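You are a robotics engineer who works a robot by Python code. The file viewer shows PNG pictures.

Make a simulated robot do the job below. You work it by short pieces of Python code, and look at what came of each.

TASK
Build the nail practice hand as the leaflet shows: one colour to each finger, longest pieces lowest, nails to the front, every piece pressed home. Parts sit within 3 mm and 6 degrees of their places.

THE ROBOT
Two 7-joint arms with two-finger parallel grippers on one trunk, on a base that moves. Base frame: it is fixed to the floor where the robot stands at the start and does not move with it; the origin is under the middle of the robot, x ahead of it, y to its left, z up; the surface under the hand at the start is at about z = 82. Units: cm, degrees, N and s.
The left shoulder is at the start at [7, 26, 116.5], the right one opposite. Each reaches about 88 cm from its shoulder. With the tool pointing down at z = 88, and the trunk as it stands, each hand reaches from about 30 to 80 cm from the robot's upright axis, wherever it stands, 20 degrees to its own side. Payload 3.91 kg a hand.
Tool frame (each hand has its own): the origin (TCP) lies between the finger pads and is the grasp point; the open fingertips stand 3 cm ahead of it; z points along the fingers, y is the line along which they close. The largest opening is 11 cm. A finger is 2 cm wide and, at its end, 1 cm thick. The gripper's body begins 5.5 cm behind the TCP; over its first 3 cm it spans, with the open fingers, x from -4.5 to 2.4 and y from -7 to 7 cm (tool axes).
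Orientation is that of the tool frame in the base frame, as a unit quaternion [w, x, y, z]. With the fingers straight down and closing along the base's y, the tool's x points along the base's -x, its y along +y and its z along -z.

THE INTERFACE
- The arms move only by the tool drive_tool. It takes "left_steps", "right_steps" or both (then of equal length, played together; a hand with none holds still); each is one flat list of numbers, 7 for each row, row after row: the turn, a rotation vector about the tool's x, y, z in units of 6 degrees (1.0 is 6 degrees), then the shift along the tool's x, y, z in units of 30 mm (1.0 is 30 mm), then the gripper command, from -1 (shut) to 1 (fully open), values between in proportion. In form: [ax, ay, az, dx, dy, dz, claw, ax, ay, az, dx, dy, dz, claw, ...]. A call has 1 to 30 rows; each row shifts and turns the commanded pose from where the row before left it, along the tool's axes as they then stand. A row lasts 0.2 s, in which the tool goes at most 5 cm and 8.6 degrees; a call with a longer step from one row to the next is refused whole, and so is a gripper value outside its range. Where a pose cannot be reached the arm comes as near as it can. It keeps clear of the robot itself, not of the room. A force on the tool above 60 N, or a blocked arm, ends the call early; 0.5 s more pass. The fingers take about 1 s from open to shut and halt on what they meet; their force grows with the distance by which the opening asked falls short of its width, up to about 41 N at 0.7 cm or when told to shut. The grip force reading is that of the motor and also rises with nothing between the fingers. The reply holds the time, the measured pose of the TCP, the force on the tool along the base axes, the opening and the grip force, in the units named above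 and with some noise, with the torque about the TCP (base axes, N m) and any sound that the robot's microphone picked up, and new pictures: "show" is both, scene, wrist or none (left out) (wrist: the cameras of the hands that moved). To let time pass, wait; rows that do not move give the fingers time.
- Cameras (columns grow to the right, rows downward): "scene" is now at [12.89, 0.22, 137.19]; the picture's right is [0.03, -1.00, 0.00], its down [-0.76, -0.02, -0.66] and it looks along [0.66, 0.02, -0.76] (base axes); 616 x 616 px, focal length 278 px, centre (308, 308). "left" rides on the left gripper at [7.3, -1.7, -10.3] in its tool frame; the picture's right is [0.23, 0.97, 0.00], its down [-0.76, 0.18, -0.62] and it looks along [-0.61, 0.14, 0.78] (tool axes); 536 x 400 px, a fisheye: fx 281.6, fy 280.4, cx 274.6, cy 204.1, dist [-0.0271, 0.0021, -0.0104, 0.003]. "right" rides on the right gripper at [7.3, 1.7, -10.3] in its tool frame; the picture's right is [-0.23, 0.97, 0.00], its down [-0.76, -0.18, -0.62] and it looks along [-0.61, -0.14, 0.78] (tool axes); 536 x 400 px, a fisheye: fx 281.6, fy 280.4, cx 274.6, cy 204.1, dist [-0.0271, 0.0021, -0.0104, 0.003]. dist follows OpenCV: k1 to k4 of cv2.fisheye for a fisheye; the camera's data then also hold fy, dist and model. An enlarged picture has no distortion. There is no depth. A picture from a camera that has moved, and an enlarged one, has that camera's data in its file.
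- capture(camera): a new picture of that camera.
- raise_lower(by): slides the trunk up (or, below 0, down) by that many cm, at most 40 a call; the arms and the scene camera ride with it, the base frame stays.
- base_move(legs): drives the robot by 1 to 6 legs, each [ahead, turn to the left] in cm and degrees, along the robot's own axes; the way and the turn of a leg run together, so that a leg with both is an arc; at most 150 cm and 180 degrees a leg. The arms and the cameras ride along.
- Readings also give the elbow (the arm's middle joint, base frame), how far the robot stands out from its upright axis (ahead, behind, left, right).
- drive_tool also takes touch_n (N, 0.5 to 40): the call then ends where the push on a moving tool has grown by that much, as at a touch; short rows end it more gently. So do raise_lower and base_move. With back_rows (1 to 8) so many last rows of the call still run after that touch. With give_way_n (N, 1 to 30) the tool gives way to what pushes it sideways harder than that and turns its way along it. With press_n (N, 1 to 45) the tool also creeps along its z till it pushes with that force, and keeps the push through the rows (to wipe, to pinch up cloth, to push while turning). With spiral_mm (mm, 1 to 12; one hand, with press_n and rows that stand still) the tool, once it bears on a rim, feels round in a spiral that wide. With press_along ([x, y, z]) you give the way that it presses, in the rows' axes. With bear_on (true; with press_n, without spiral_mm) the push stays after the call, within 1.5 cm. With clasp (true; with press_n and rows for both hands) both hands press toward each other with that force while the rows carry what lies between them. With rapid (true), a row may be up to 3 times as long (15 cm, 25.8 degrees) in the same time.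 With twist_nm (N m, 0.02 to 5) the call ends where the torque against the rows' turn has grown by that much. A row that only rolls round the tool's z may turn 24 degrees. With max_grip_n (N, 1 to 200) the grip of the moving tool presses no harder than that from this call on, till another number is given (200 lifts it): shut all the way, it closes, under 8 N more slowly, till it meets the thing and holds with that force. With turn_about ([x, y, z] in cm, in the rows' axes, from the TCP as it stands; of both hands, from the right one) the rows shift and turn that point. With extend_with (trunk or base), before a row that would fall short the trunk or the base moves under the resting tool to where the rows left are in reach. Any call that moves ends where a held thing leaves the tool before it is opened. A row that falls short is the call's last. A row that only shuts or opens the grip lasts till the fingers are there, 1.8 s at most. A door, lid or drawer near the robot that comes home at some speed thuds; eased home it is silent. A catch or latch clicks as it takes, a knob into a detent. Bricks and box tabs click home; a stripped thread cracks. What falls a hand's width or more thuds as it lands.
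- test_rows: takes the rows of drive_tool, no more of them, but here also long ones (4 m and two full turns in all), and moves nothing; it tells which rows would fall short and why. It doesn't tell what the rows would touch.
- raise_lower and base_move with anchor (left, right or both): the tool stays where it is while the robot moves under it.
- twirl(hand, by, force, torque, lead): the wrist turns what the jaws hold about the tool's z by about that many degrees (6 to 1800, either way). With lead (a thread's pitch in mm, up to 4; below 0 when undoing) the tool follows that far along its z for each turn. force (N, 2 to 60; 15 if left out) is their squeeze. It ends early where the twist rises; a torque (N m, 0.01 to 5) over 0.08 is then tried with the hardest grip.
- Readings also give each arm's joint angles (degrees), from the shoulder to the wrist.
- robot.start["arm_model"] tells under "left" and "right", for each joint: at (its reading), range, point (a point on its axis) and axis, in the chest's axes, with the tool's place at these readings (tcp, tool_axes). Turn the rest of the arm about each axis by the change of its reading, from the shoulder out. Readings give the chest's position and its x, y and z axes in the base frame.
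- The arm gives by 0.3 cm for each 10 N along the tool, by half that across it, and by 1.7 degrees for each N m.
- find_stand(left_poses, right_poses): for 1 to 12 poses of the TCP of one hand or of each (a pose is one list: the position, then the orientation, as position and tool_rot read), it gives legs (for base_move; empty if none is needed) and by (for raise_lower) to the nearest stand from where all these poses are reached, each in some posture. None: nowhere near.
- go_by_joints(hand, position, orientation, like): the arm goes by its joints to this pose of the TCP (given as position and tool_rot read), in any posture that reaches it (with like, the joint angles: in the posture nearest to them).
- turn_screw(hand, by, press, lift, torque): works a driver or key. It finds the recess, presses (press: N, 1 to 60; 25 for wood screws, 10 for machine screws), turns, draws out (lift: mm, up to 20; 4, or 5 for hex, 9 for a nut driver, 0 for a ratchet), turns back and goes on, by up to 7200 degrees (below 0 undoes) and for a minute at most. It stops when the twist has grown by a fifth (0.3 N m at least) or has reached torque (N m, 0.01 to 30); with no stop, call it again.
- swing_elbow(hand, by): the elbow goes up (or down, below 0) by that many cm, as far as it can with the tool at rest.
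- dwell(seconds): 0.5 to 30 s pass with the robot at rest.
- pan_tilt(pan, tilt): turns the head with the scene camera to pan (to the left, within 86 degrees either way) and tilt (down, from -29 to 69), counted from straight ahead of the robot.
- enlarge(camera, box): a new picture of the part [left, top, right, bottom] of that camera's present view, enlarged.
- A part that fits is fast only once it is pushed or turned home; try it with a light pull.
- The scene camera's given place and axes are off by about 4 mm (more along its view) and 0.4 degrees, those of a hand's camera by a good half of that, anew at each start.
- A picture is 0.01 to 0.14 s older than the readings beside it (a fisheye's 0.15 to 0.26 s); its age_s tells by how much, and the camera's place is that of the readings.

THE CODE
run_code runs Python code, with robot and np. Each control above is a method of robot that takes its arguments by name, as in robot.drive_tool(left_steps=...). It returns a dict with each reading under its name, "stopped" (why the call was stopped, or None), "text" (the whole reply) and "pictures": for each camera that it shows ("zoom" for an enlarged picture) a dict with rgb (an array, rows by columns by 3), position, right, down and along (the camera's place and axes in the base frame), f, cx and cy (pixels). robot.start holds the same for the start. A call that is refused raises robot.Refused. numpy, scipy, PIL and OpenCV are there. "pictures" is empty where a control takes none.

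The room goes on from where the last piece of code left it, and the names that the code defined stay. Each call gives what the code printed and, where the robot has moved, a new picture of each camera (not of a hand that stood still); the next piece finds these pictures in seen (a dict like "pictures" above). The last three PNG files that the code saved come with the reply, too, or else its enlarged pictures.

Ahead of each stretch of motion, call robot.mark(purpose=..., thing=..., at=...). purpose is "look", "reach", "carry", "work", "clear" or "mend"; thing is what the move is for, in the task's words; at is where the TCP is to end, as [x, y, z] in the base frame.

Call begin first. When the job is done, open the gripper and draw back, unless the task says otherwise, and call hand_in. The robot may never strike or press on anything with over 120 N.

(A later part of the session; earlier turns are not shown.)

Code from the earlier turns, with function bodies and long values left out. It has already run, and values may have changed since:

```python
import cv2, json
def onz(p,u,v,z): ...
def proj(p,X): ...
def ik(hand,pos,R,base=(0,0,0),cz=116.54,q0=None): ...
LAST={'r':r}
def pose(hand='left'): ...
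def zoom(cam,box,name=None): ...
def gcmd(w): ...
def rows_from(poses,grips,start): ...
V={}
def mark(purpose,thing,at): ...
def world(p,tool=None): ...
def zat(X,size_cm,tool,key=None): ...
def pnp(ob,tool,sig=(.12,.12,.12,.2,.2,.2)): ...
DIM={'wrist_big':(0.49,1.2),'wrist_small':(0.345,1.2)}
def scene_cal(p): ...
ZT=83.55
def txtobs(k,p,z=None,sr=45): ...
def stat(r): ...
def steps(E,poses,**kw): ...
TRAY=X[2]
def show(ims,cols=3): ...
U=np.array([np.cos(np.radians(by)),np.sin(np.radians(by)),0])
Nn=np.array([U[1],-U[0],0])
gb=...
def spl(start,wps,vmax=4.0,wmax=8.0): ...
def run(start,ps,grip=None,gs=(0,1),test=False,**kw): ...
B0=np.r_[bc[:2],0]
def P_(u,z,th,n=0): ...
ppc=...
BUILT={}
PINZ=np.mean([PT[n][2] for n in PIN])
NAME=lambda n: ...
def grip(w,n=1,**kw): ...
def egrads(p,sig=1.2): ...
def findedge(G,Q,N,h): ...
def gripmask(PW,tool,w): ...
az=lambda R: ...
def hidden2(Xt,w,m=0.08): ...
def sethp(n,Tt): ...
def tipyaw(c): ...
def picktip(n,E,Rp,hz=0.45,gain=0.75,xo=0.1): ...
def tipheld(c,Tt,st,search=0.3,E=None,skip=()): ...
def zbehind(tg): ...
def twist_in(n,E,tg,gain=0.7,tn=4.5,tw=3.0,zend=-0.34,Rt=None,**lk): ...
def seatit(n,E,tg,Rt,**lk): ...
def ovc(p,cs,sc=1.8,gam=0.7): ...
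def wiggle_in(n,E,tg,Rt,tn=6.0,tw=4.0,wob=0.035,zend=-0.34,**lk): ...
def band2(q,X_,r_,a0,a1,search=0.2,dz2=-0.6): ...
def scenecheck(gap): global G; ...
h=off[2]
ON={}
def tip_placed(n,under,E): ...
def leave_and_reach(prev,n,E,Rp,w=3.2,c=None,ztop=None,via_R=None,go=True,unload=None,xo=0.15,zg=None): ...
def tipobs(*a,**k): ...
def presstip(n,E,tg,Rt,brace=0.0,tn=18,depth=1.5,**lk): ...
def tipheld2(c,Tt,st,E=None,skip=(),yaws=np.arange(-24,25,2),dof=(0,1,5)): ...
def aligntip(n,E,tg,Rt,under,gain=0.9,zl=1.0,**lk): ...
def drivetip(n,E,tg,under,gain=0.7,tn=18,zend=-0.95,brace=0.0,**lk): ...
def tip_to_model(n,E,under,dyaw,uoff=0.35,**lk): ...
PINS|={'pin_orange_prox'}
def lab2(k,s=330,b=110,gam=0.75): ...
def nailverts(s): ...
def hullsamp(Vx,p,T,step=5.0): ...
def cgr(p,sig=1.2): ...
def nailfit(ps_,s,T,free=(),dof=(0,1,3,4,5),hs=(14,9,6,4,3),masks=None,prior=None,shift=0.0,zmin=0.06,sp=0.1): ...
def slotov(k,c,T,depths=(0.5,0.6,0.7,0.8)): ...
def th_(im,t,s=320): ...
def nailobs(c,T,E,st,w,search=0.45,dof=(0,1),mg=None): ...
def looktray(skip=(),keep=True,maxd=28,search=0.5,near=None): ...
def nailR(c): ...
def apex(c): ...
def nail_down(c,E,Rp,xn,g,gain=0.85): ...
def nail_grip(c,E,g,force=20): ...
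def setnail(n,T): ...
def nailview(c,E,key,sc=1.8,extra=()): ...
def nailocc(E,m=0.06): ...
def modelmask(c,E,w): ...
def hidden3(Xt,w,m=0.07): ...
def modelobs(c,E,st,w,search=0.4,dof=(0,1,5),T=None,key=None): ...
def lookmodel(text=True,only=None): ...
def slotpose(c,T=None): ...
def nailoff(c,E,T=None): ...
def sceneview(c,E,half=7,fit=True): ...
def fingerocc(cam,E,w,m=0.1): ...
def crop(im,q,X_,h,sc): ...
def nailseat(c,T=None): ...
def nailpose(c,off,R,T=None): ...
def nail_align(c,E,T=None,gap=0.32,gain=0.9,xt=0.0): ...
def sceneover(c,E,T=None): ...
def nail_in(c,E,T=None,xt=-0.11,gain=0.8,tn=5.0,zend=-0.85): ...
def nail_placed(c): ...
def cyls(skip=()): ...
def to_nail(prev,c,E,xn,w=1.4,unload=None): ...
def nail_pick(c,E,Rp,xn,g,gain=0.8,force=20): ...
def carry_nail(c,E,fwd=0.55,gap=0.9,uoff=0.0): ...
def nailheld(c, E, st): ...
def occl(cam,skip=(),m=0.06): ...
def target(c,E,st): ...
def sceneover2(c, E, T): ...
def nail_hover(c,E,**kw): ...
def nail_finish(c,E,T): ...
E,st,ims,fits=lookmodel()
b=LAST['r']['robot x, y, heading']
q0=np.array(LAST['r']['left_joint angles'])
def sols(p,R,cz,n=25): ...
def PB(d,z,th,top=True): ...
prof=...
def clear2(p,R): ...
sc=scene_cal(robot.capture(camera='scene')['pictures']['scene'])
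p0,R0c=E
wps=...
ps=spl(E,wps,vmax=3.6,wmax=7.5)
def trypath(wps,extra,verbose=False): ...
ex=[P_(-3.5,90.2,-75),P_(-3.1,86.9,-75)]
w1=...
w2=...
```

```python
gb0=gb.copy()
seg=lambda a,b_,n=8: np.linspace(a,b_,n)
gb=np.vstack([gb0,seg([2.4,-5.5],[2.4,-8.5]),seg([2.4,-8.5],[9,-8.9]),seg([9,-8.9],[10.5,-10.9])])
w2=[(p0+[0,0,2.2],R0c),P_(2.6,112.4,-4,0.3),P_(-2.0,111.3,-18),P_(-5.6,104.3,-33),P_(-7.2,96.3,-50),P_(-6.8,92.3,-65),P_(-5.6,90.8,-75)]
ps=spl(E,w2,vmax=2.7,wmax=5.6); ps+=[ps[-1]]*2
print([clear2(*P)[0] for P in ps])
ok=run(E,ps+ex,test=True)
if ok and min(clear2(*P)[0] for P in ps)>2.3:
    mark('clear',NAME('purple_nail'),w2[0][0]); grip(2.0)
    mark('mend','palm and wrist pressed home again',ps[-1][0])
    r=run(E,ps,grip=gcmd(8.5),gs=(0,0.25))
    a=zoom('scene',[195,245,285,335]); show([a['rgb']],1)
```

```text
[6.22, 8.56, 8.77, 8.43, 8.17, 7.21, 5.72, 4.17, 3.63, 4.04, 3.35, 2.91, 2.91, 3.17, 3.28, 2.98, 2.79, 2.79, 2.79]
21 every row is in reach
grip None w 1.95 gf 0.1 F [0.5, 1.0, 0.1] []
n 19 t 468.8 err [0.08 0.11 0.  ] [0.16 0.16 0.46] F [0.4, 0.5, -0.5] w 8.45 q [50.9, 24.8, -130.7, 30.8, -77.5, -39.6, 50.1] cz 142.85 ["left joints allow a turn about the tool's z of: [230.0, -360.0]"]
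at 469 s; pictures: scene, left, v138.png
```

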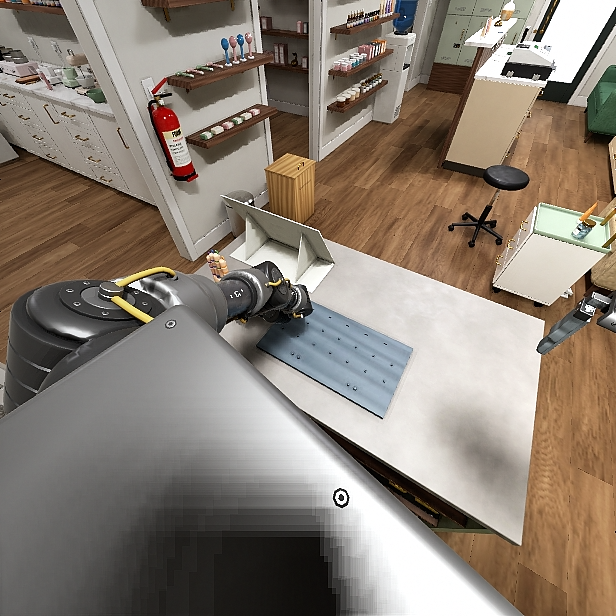

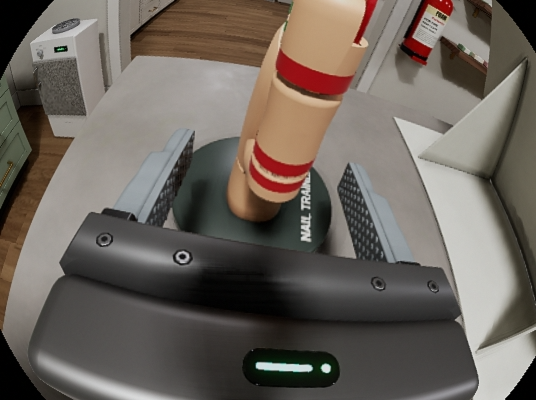

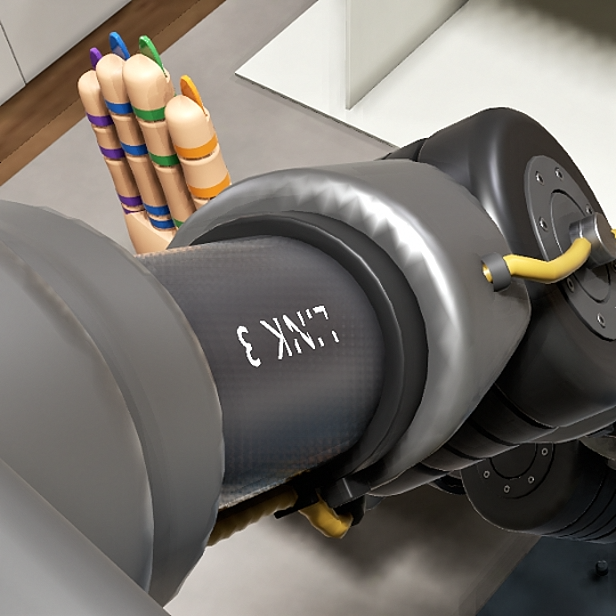

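```python
tool=pose('left'); print(tool[0],(tool[0]-B0)@U,(tool[0]-B0)@Nn)
V['g1']=zoom('left',[160,40,380,260]); pic=world(V['g1'])
def circ(c0,r,z,n=72): 
    a=np.linspace(0,2*np.pi,n,endpoint=False); return np.c_[c0[0]+r*np.cos(a),c0[1]+r*np.sin(a),np.full(n,z)]
def draw(pic,sets,scale=1.6):
    im=cv2.resize(pic['rgb'],None,fx=scale,fy=scale,interpolation=cv2.INTER_CUBIC).copy()
    for X_,col in sets:
        for u_,v_ in (proj(pic,X_)+0.5)*scale-0.5: cv2.circle(im,(int(round(u_)),int(round(v_))),1,col,-1)
    return im
th=ON['red'][0]
sets=[(circ(B0,6.7,83.3,120),(0,255,0)),(circ(th,1.1,97.13),(0,255,255)),(circ(th,1.1,94.0),(0,255,255)),(np.linspace(B0+[0,0,83.6],B0+[0,0,98],30),(255,255,0)),(np.linspace(B0+[0,0,83.6]-U*7,B0+[0,0,83.6]+U*7,30),(255,0,255))]
show([draw(pic,sets)],1)
print(PINS.get('red') if isinstance(PINS,dict) else PINS, PINZ, DIM)
```

```text
[56.99 20.96 90.8 ] -5.4963901100475 0.08468369263746255
{'pin8', 'pin0', 'pin5', 'pin2', 'pin1', 'pin6', 'pin9', 'pin7', 'pin_orange_prox', 'pin3', 'pin4'} 83.8701032926371 {'wrist_big': (0.49, 1.2), 'wrist_small': (0.345, 1.2), 'w_big': (0.49, 1.2), 'w_small': (0.345, 1.2)}
at 469 s; pictures: v139.png
```

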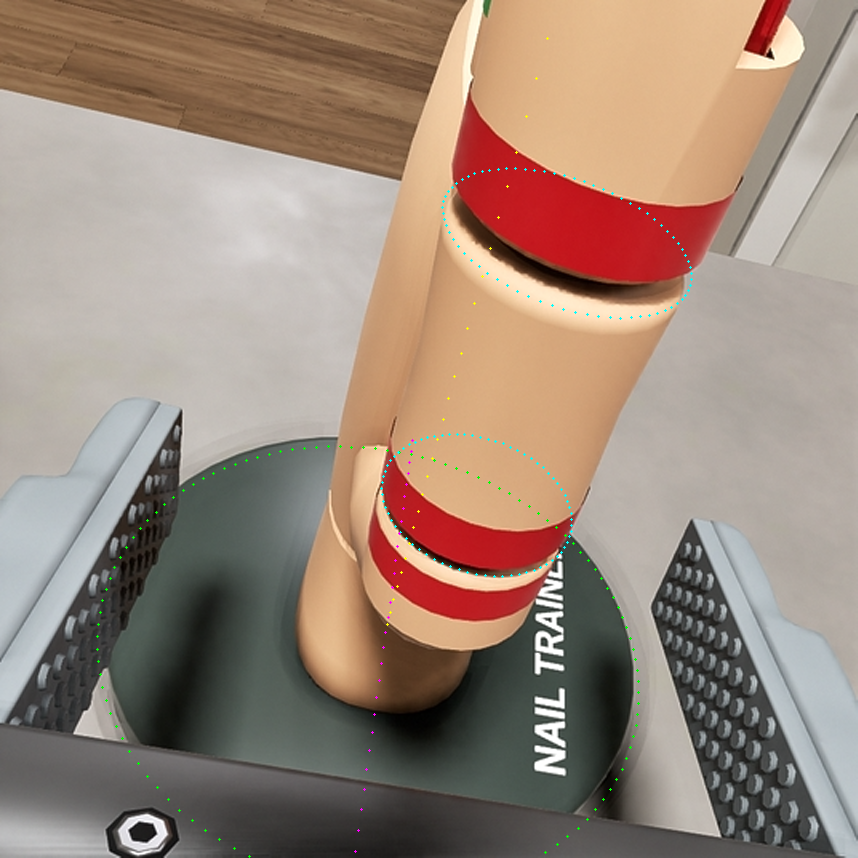

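```python
V['g1t']=zat([60.8,24.6,ZT],11,tool); V['g1t']['stop']='g1'
ob=txtobs('g1t',world(V['g1t'])); print(ob)
if ob:
    E,x,res=pnp(ob,tool,sig=(.1,.1,.1,.15,.15,.15)); print(x,res)
else: E=tool
print('u,n,z',(E[0]-B0)@U,(E[0]-B0)@Nn,E[0][2], 'tool y·U, y·z',E[1][:,1]@U,E[1][2,1])
# thumb silhouette as a check of the sideways offset
pic=world(V['g1'],E); show([draw(pic,sets)],1)
```

```text
no g1t txtR 0.45169374
[('g1t', 'txtN', np.float64(262.9450929002703), np.float64(278.71442451718667)), ('g1t', 'txtT', np.float64(261.5703016136515), np.float64(164.98896388156547))]
[-0.01 -0.17 -0.15 -0.08  0.02 -0.03] [0.   0.01]
u,n,z -5.670334413263174 0.06855851966089628 90.6543036717294 tool y·U, y·z 0.0076241576525123075 -0.003069609074244154
at 469 s; pictures: v140.png
```

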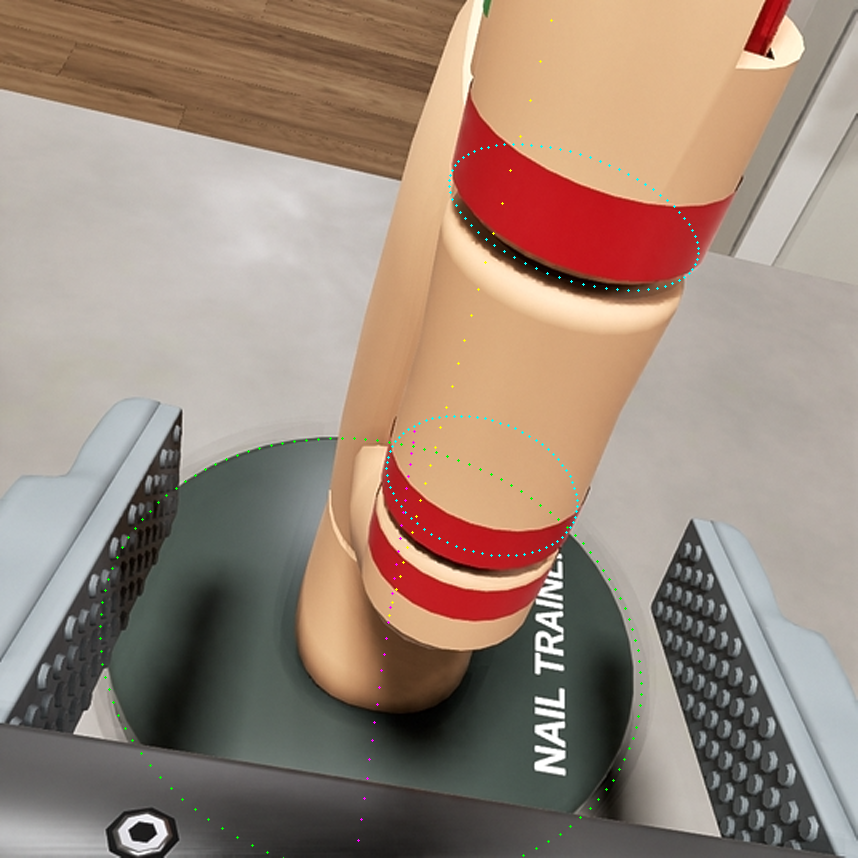

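```python
tgt=P_(-3.65,90.25,-75)
ps=[(E[0]+(tgt[0]-E[0])*f,tgt[1]) for f in (0.35,0.7,0.92,1,1,1)]
if run(E,ps+[P_(-3.1,86.9,-75)],test=True):
    mark('mend','palm pressed home again',tgt[0])
    r=run(E,ps,grip=gcmd(4.8),gs=(0,0.7))
def looklow(key):
    tool=pose('left'); V[key+'t']=zat([60.8,24.6,ZT],11,tool); V[key+'t']['stop']=key
    ob=txtobs(key+'t',world(V[key+'t']))
    Ee=tool
    if ob: Ee,x,res=pnp(ob,tool,sig=(.1,.15,.15,.15,.15,.15)); print(x,res)
    print('u,n,z',(Ee[0]-B0)@U,(Ee[0]-B0)@Nn,Ee[0][2],'tool y.U, y.z',Ee[1][:,1]@U,Ee[1][2,1])
    V[key]=zoom('left',[160,60,380,280]); return Ee,draw(world(V[key],Ee),sets)
E,im=looklow('g2'); show([im],1)
```

```text
7 every row is in reach
n 6 t 471.6 err [ 0.07 -0.05  0.01] [-0.06 -0.17 -0.19] F [-0.2, 0.4, 0.2] w 4.77 q [49.2, 27.4, -124.3, 28.6, -72.5, -45.0, 43.0] cz 142.98 ["left joints allow a turn about the tool's z of: [220.0, -360.0]"]
no g2t txtT 0.3379243
no g2t txtR 0.13011308
[-0.06 -0.   -0.04 -0.    0.02  0.  ] [0.]
u,n,z -3.7005851297304044 0.013405254533014195 90.2197164458022 tool y.U, y.z -0.003261359940333144 0.0025312039452434717
at 472 s; pictures: scene, left, v141.png
```

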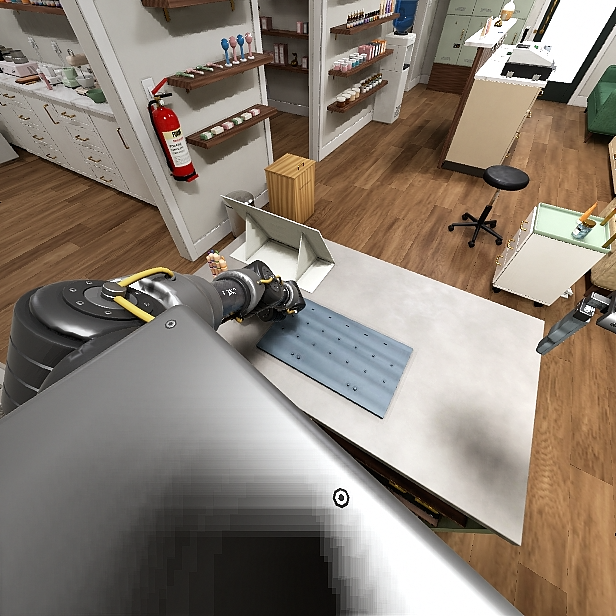

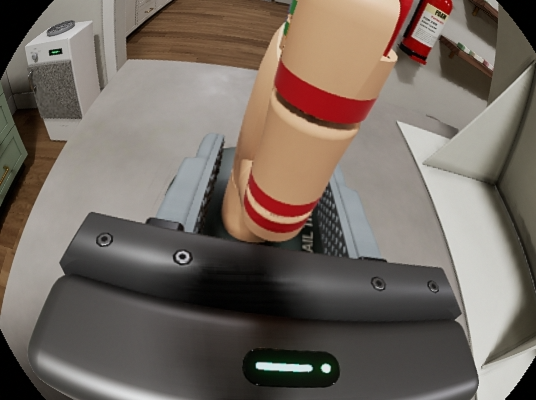

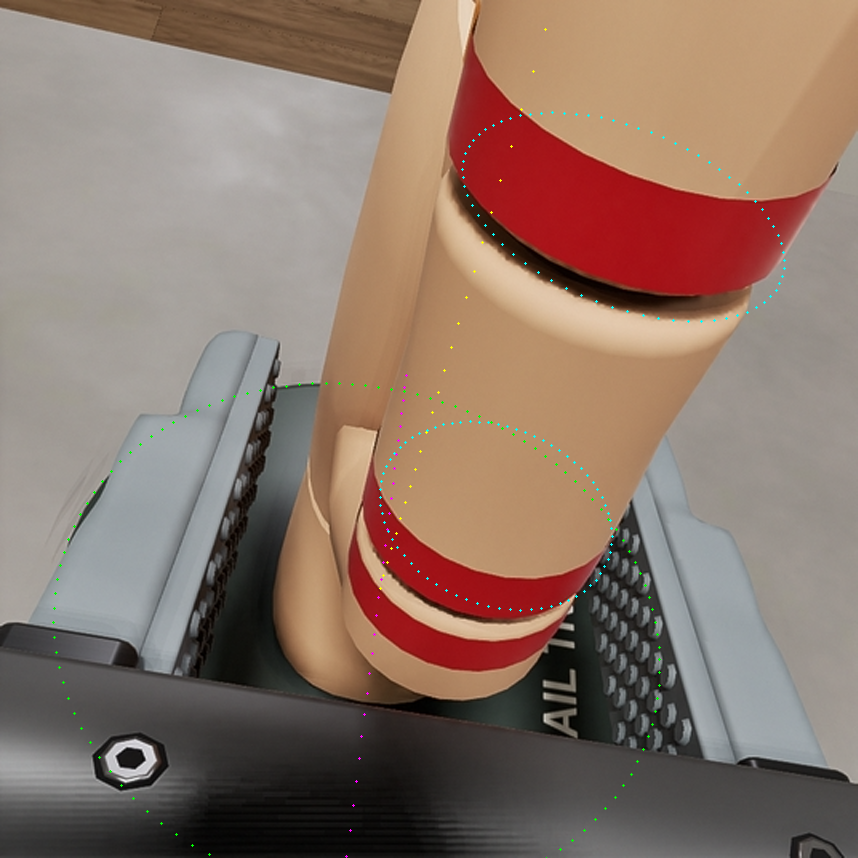

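```python
r=grip(0.0,max_grip_n=20); stat(r)
if 'pop' not in r['text']:
    P=pose('left')
    r=steps(P,[(P[0]-[0,0,d],P[1]) for d in (0.08,0.16,0.24,0.32,0.4,0.4)],touch_n=5)
    print(P[0])
```

```text
grip None w 3.57 gf 20.1 F [-0.9, -1.6, -0.2] []
stopped None pos [56.83, 22.72, 90.28] F [-0.9, -1.6, -0.2] [-0.31, -0.07, 0.08] T [0.0, 0.0, 0.01] w 3.57 gf 20.1 t 472.7 ["left joints allow a turn about the tool's z of: [220.0, -360.0]"]
stopped stopped in row 5 (left hand): the force on the tool changed by as much as was asked; the commanded pose now lies on the row's line, as far along as the tool got pos [56.81, 22.77, 90.24] F [-1.9, -0.6, 0.0] None T [0.0, 0.03, 0.03] w 3.56 gf 19.3 t 474.2 ["left joints allow a turn about the tool's z of: [220.0, -360.0]", "stopped in row 5 (left hand): the force on the tool changed by as much as was asked; the commanded pose now lies on the row's line, as far along as the tool got"]
[56.83 22.72 90.28]
at 474 s; pictures: scene, left
```

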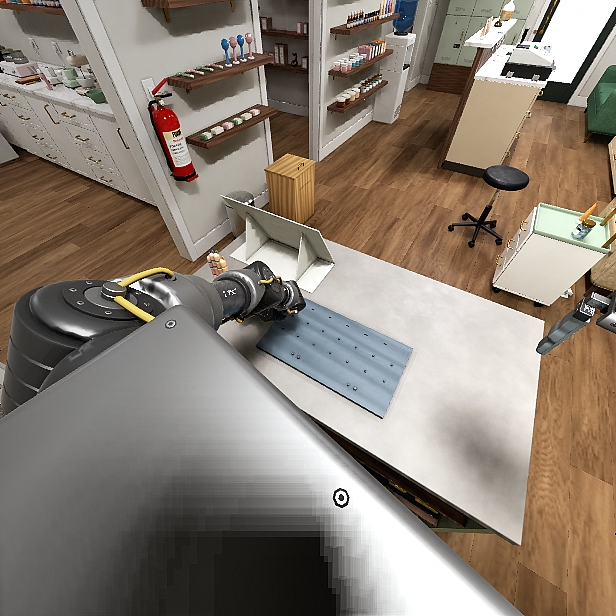

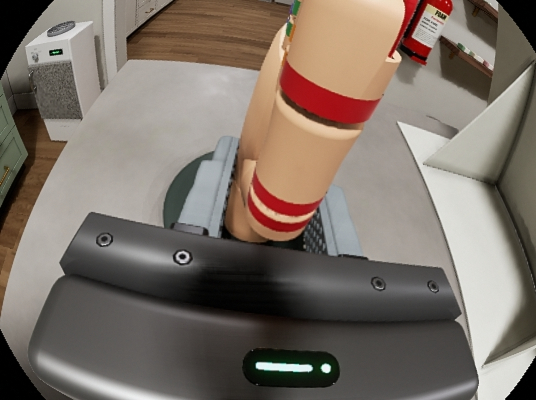

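```python
V['g2b']=zoom('left',[160,60,380,280])
P=pose('left'); corr=E[0]-V['g2']['tool'][0]; Ecur=(P[0]+corr,P[1])
tgt=P_(-3.0,86.95,-75,-0.06)
mid=lambda f:(Ecur[0]+(tgt[0]-Ecur[0])*f,tgt[1])
ps=[mid(f) for f in (0.2,0.5,0.78,0.95,1,1,1)]
if run(Ecur,ps,test=True):
    mark('mend','wrist piece pressed home again',tgt[0])
    grip(5.6)
    r=run(Ecur,ps)
    E,im=looklow('g3'); show([V['g2']['rgb'],V['g2b']['rgb'],cv2.resize(im,(858,858))],3)
```

```text
7 every row is in reach
grip None w 5.58 gf 0.0 F [0.5, -0.9, 0.0] []
n 7 t 476.2 err [0.12 0.02 0.15] [-0.06 -0.07 -0.32] F [-0.6, 0.8, 0.0] w 5.58 q [41.4, 22.7, -110.4, 9.4, -54.8, -50.3, 19.8] cz 142.86 ["left joints allow a turn about the tool's z of: [190.0, -270.0]"]
no g3t txtN 0.57460684
no g3t txtT 0.1919815
no g3t txtR 0.2785912
u,n,z -2.990735696916542 0.06027136056213006 87.1 tool y.U, y.z -0.0055450929597343655 0.0011160736608614719
at 476 s; pictures: scene, left, v142.png
```

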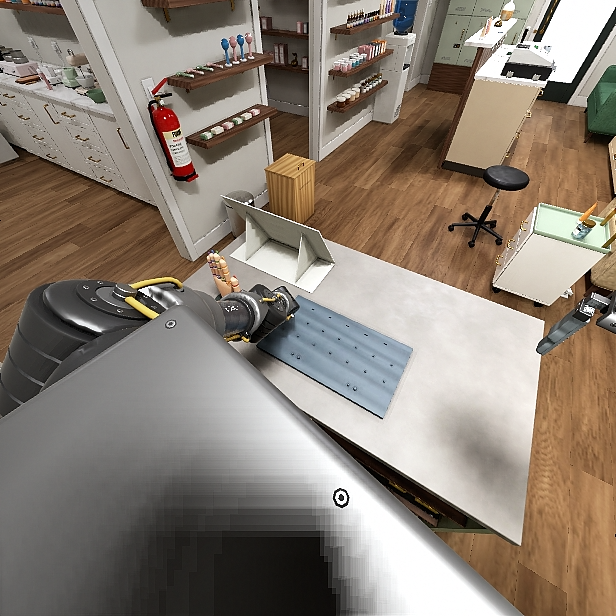

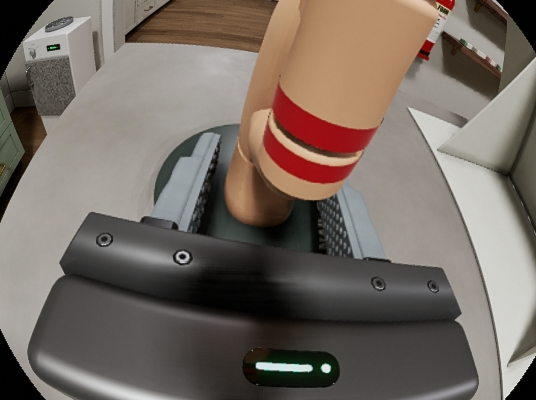

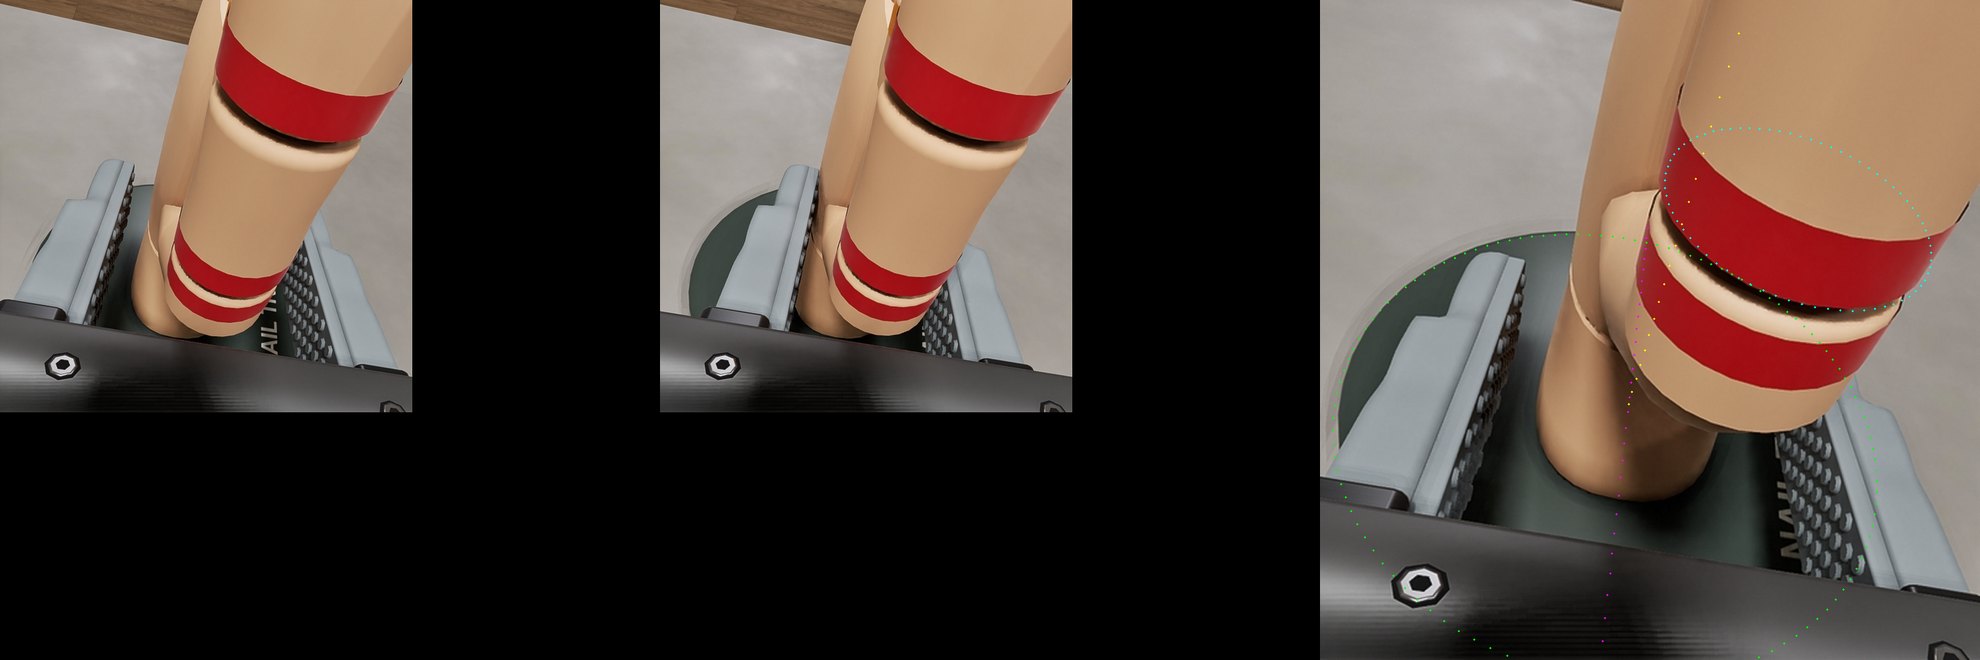

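```python
r=grip(0.0,max_grip_n=200); stat(r)
V['g3b']=zoom('left',[160,60,380,280]); show([V['g3']['rgb'],V['g3b']['rgb']],2)
```

```text
grip None w 3.91 gf 41.1 F [-0.8, -0.8, 1.0] []
stopped None pos [56.8, 23.46, 87.09] F [-0.8, -0.8, 1.0] [-0.49, -0.09, 0.29] T [-0.06, 0.01, 0.02] w 3.91 gf 41.1 t 477.2 ["left joints allow a turn about the tool's z of: [190.0, -270.0]"]
at 477 s; pictures: scene, left, v143.png
```

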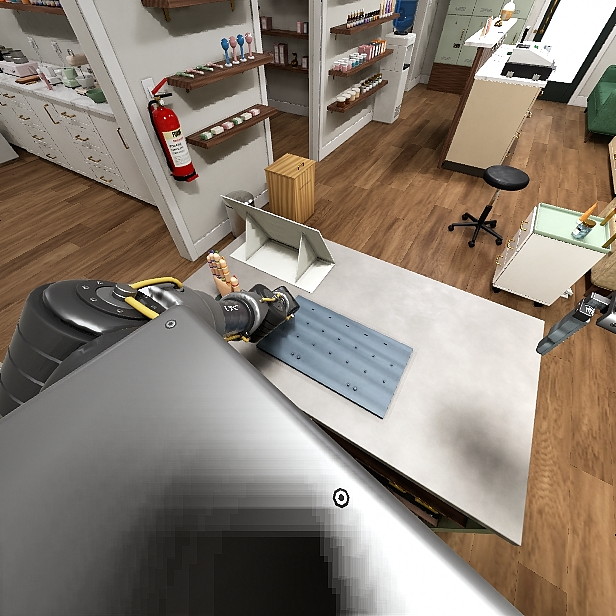

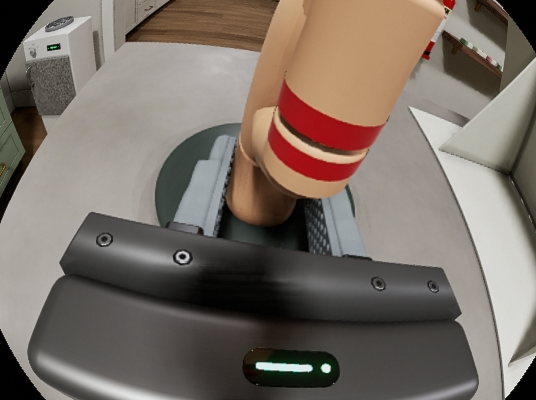

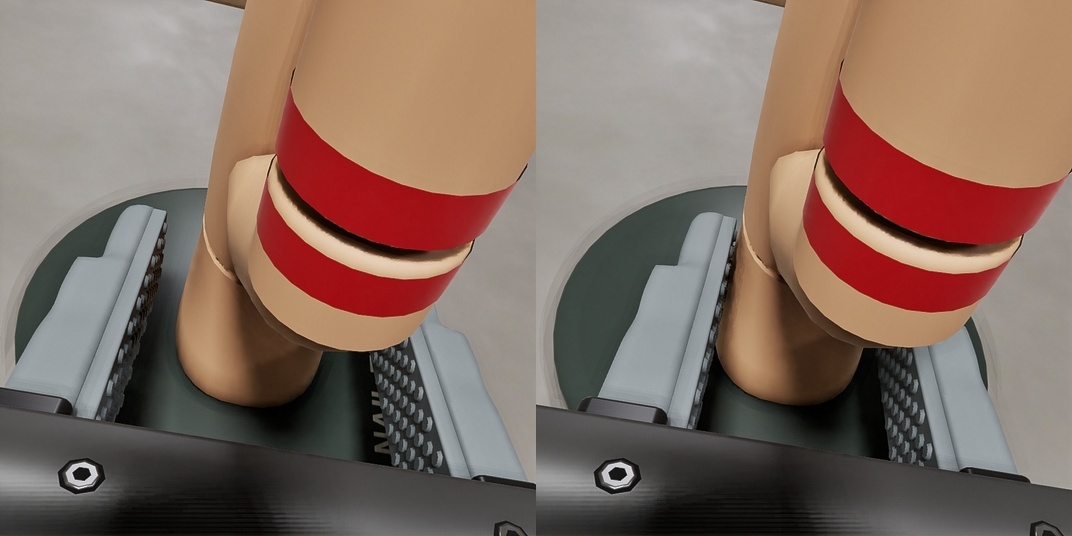

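```python
P=pose('left')
ps=[(P[0]-[0,0,d],P[1]) for d in (0.08,0.16,0.24,0.32,0.4,0.48,0.56,0.64,0.64,0.64)]
if run(P,ps,test=True):
    r=steps(P,ps,touch_n=8)
    print(P[0],r['left_joint angles'],r['chest position'])
    V['g3c']=zoom('left',[160,60,380,280]); show([V['g3']['rgb'],V['g3b']['rgb'],V['g3c']['rgb']],3)
```

```text
10 every row is in reach
stopped stopped in row 5 (left hand): the force on the tool changed by as much as was asked; the commanded pose now lies on the row's line, as far along as the tool got pos [56.77, 23.44, 86.95] F [-2.3, -2.0, 2.5] None T [0.09, 0.04, 0.01] w 3.91 gf 41.5 t 478.6 ["left joints allow a turn about the tool's z of: [190.0, -270.0]", 'heard: snap', "stopped in row 5 (left hand): the force on the tool changed by as much as was asked; the commanded pose now lies on the row's line, as far along as the tool got"]
[56.8  23.46 87.09] [41.3, 24.5, -105.6, 12.3, -53.0, -55.0, 16.9] [13.2, -42.22, 143.09]
at 479 s; pictures: scene, v144.png
```

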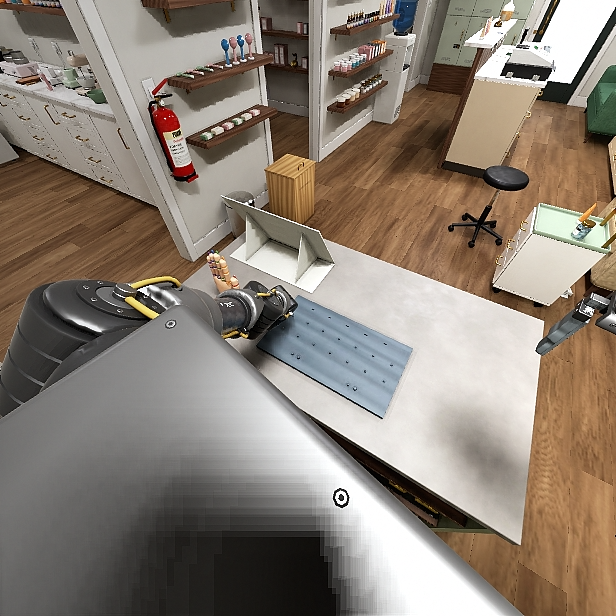

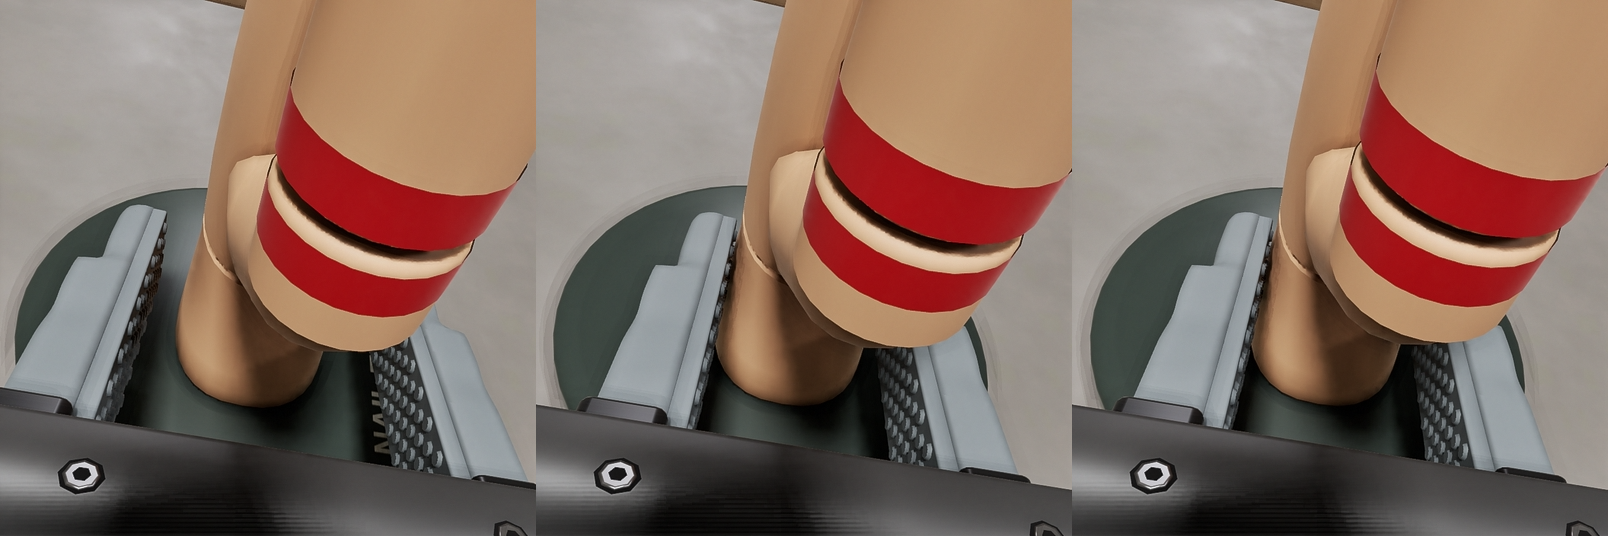

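```python
Ecur=pose('left')
wps=[P_(-6.5,89.6,-74),P_(-9.5,93.5,-60),P_(-12.5,101,-42),P_(-16,110,-25)]
ps=spl(Ecur,wps,vmax=3.2,wmax=6.0); ps+=[ps[-1]]*2
print([clear2(*P)[0] for P in ps])
ok=run(Ecur,ps,test=True); print(ok)
```

```text
[1.67, 3.95, 4.96, 5.4, 5.96, 7.11, 8.72, 10.7, 12.2, 14.06, 14.91, 14.91, 14.91]
13 every row is in reach
True
at 479 s; pictures: scene
```

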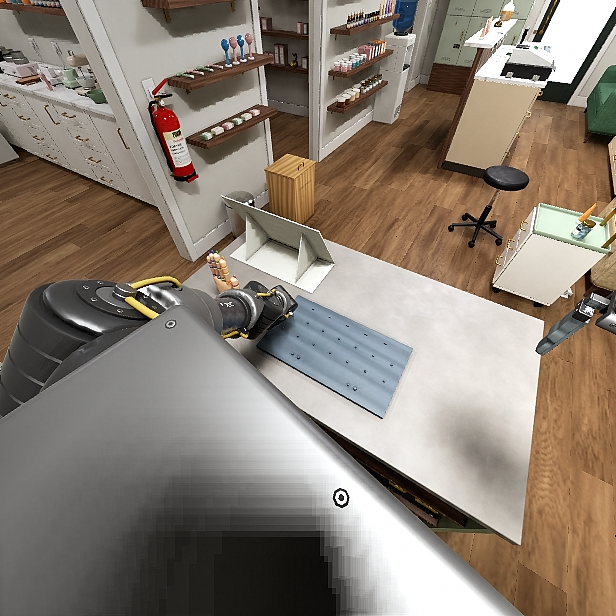

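```python
wps=[P_(-6.5,89.6,-74),P_(-9.5,93.5,-60),P_(-12.3,101.5,-43),P_(-15,112,-30)]
ps=spl(Ecur,wps,vmax=3.2,wmax=6.0); ps+=[ps[-1]]*2
if run(Ecur,ps,test=True):
    mark('clear','wrist piece',ps[-1][0])
    r=grip(8.0)
    if 'pop' not in r['text']:
        r=run(pose('left'),ps,grip=1.0,gs=(0,0.5))
        a=zoom('scene',[195,245,265,325]); a2=zoom('scene',[203,245,248,295]); a3=zoom('scene',[208,275,256,323])
        show([a['rgb'],a2['rgb'],a3['rgb']],3)
```

```text
14 every row is in reach
grip None w 8.04 gf 0.0 F [-0.8, 0.1, 0.0] []
n 14 t 482.7 err [ 0.05  0.11 -0.18] [ 0.07  0.11 -0.28] F [-0.1, 0.5, -0.1] w 11.01 q [108.1, 57.2, -135.1, 109.0, -84.0, -17.1, 57.8] cz 142.46 ["left joints allow a turn about the tool's z of: [230.0, -110.0]"]
at 483 s; pictures: scene, left, v145.png
```

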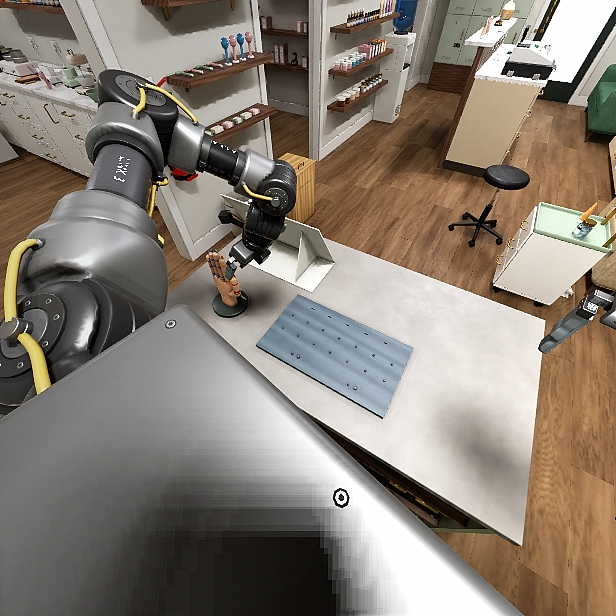

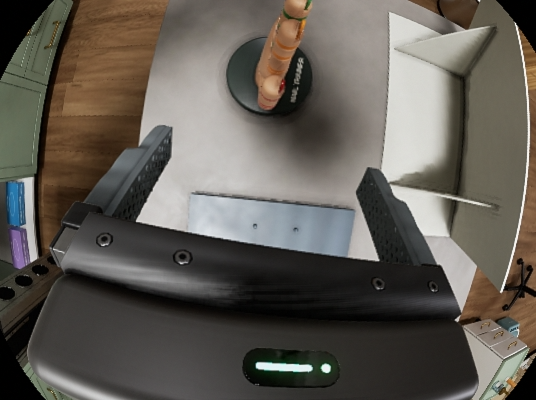

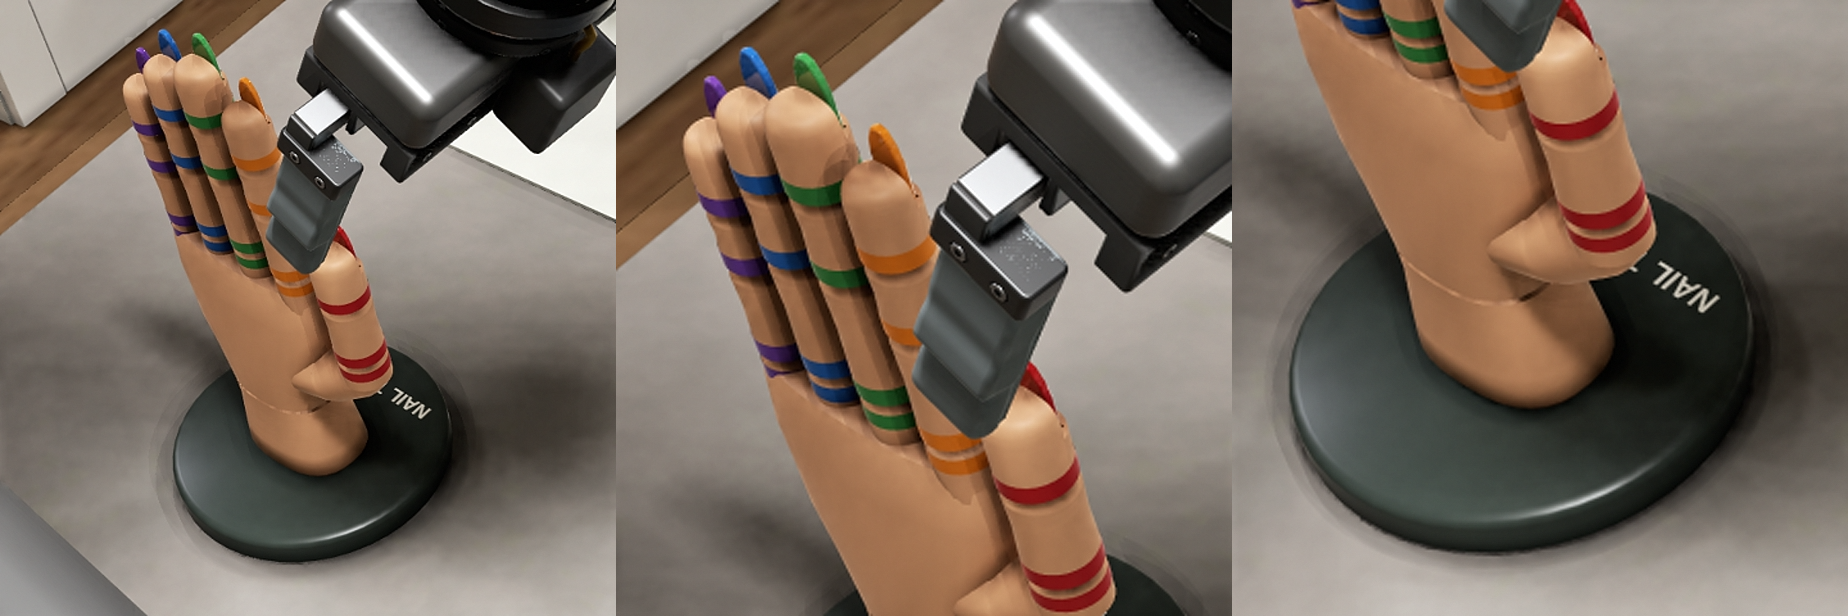

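```python
p2=scene_cal(a2); im=a2['rgb'].astype(int); hsv=cv2.cvtColor(a2['rgb'],cv2.COLOR_RGB2HSV)
res={}
for cc,(h0,h1) in dict(purple=(125,150),blue=(98,118),green=(45,75),orange=(8,20)).items():
    uv=proj(p2,BUILT[cc+'_nail'])[0]; m=(hsv[...,0]>=h0)&(hsv[...,0]<=h1)&(hsv[...,1]>(200 if cc=='orange' else 120))&(hsv[...,2]>60)
    ys,xs=np.nonzero(m); k=np.hypot(xs-uv[0],ys-uv[1])<45; xs,ys=xs[k],ys[k]; t=ys<=ys.min()+1
    res[cc]=np.array([xs[t].mean(),ys.min()])-uv
ppc=p2['f']/((BUILT['green_nail']-p2['position'])@p2['along']); mean=np.mean(list(res.values()),0)
print('px/cm',ppc,'common shift',mean/ppc,{k:((v-mean)/ppc).round(2) for k,v in res.items()})
h=zoom('left',[215,0,335,120]); t_=zoom('scene',[245,280,425,430])
show([h['rgb'],t_['rgb']]+[V[k]['rgb'] for k in ('s1','s2','f1','f2')],3)
```

```text
Traceback (most recent call last):
  File "code234", line 5, in <module>
    ys,xs=np.nonzero(m); k=np.hypot(xs-uv[0],ys-uv[1])<45; xs,ys=xs[k],ys[k]; t=ys<=ys.min()+1
                                                                                    ~~~~~~^^
ValueError: zero-size array to reduction operation minimum which has no identity
at 483 s; pictures: none, as the robot has not moved
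```

```python
print({k:proj(p2,BUILT[k+'_nail'])[0].round() for k in ('purple','blue','green','orange','red')})
print({k:proj(a2,BUILT[k+'_nail'])[0].round() for k in ('purple','blue','green','orange','red')})
h=zoom('left',[215,0,335,120]); t_=zoom('scene',[245,280,425,430])
show([h['rgb'],t_['rgb']]+[V[k]['rgb'] for k in ('s1','s2','l1','l2')],3)
```

```text
{'purple': array([-347.,  149.]), 'blue': array([-282.,   82.]), 'green': array([-185.,   61.]), 'orange': array([-54., 129.]), 'red': array([195., 403.])}
{'purple': array([68., 60.]), 'blue': array([106.,  29.]), 'green': array([162.,  35.]), 'orange': array([236., 107.]), 'red': array([386., 346.])}
at 483 s; pictures: v146.png
```

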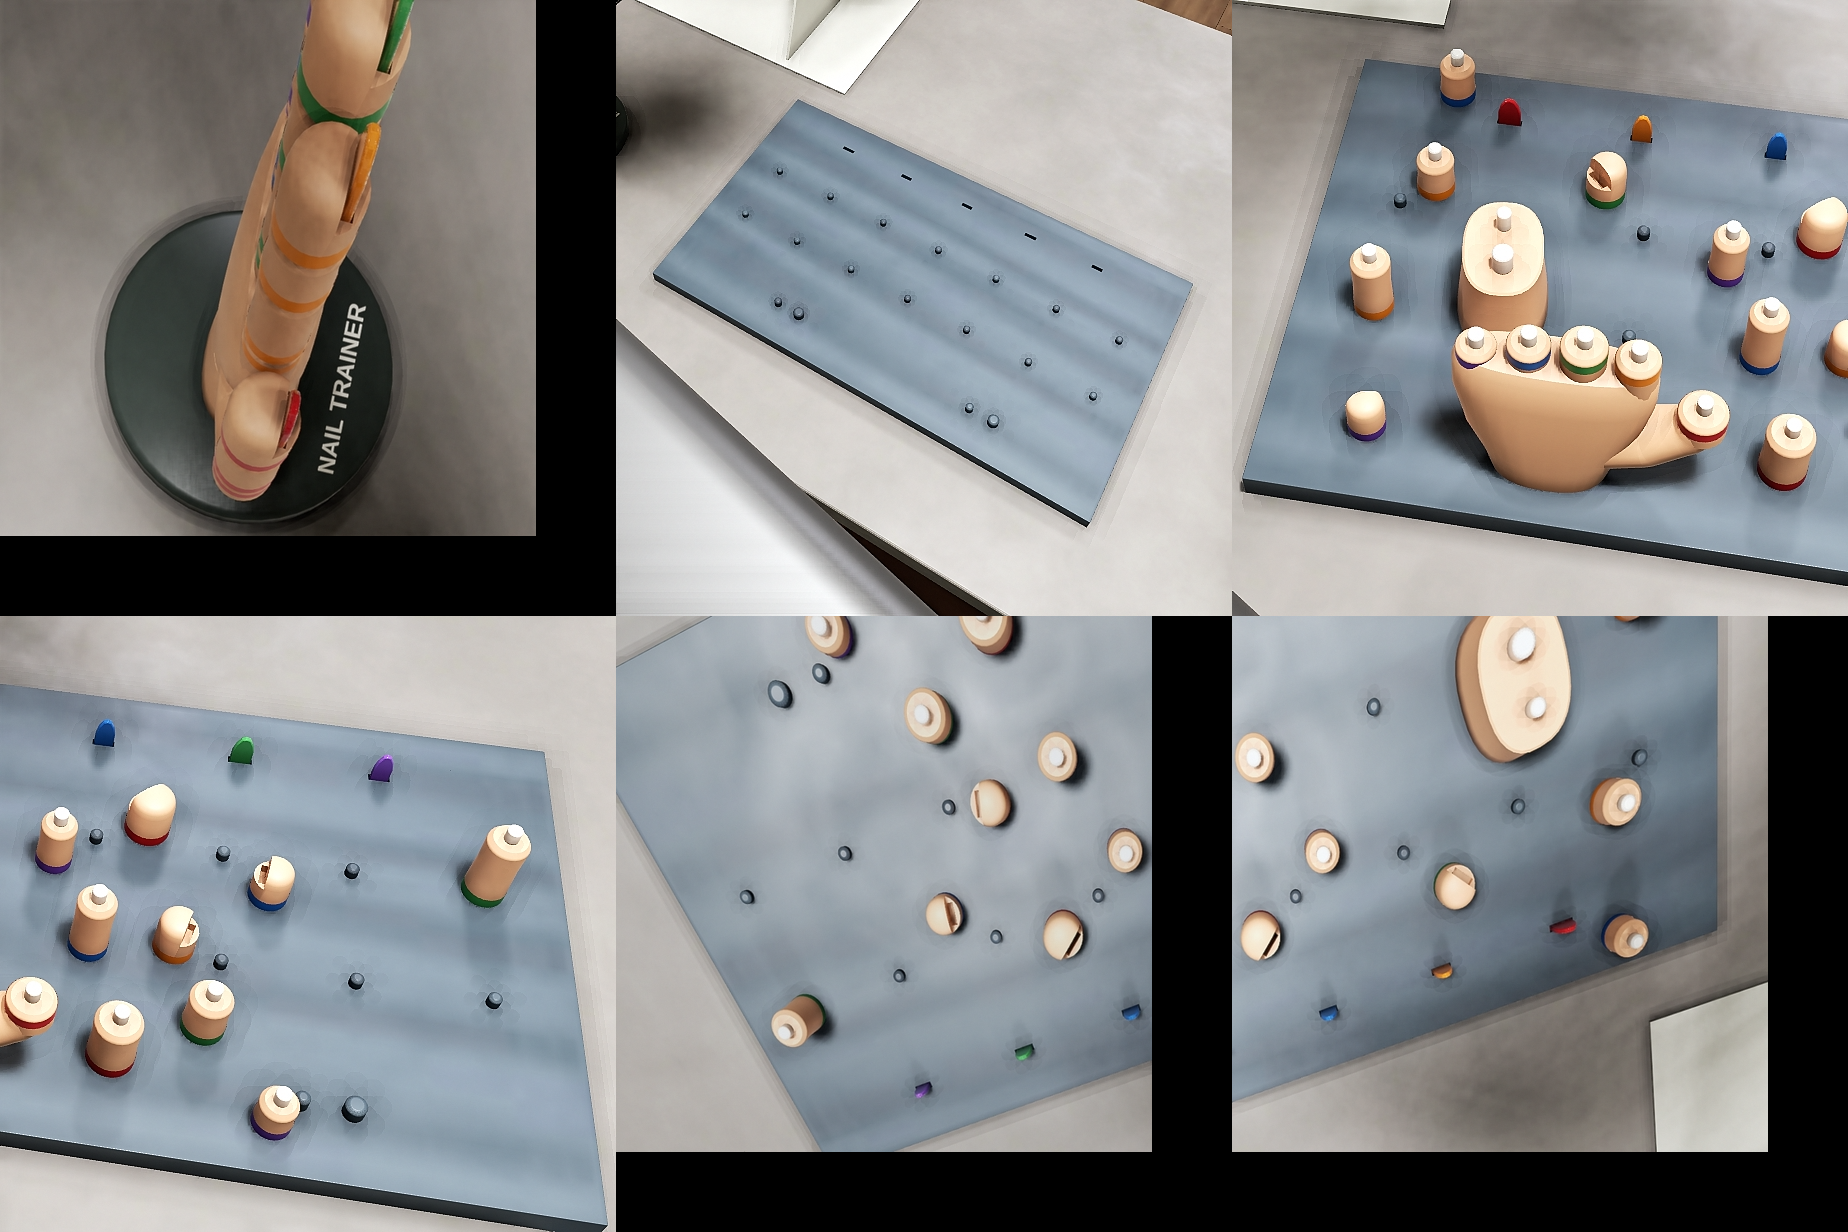

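```python
res={}
for cc,(h0,h1) in dict(purple=(125,150),blue=(98,118),green=(45,75),orange=(8,20)).items():
    uv=proj(a2,BUILT[cc+'_nail'])[0]; m=(hsv[...,0]>=h0)&(hsv[...,0]<=h1)&(hsv[...,1]>(200 if cc=='orange' else 120))&(hsv[...,2]>60)
    ys,xs=np.nonzero(m); k=np.hypot(xs-uv[0]-24,ys-uv[1]-18)<30; xs,ys=xs[k],ys[k]; t=ys<=ys.min()+1
    res[cc]=np.array([xs[t].mean(),ys.min()])-uv
ppc=a2['f']/((BUILT['green_nail']-a2['position'])@a2['along']); mean=np.mean(list(res.values()),0)
print('px/cm',round(ppc,1),'common camera shift',mean/ppc,{k:((v-mean)/ppc).round(2) for k,v in res.items()})
E,st,ims,fits=lookmodel()
for cc,o in fits.items(): print(cc,'tip off',(o[1][0]-ON[cc][0]).round(2),'az',round(az(o[1][1]),1))
print(LAST['r']['left_gripper_width'],LAST['r']['right_gripper_width'])
```

```text
px/cm 41.2 common camera shift [0.66 0.45] {'purple': array([ 0.03, -0.04]), 'blue': array([ 0.01, -0.02]), 'green': array([-0.03,  0.04]), 'orange': array([-0.02,  0.02])}
T141 corr [-0.08 -0.04  0.01 -0.07 -0.11  0.01] {'M_red': 0.01, 'M_orange': 0.019, 'txtN': 0.011, 'txtT': 0.002, 'txtR': 0.009}
red tip off [0.05 0.06 0.  ] az 3.0
orange tip off [0.09 0.05 0.  ] az 3.4
11.01 11.02
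at 483 s; pictures: 1280_zoom.png, 1281_zoom.png, 1282_zoom.png
```

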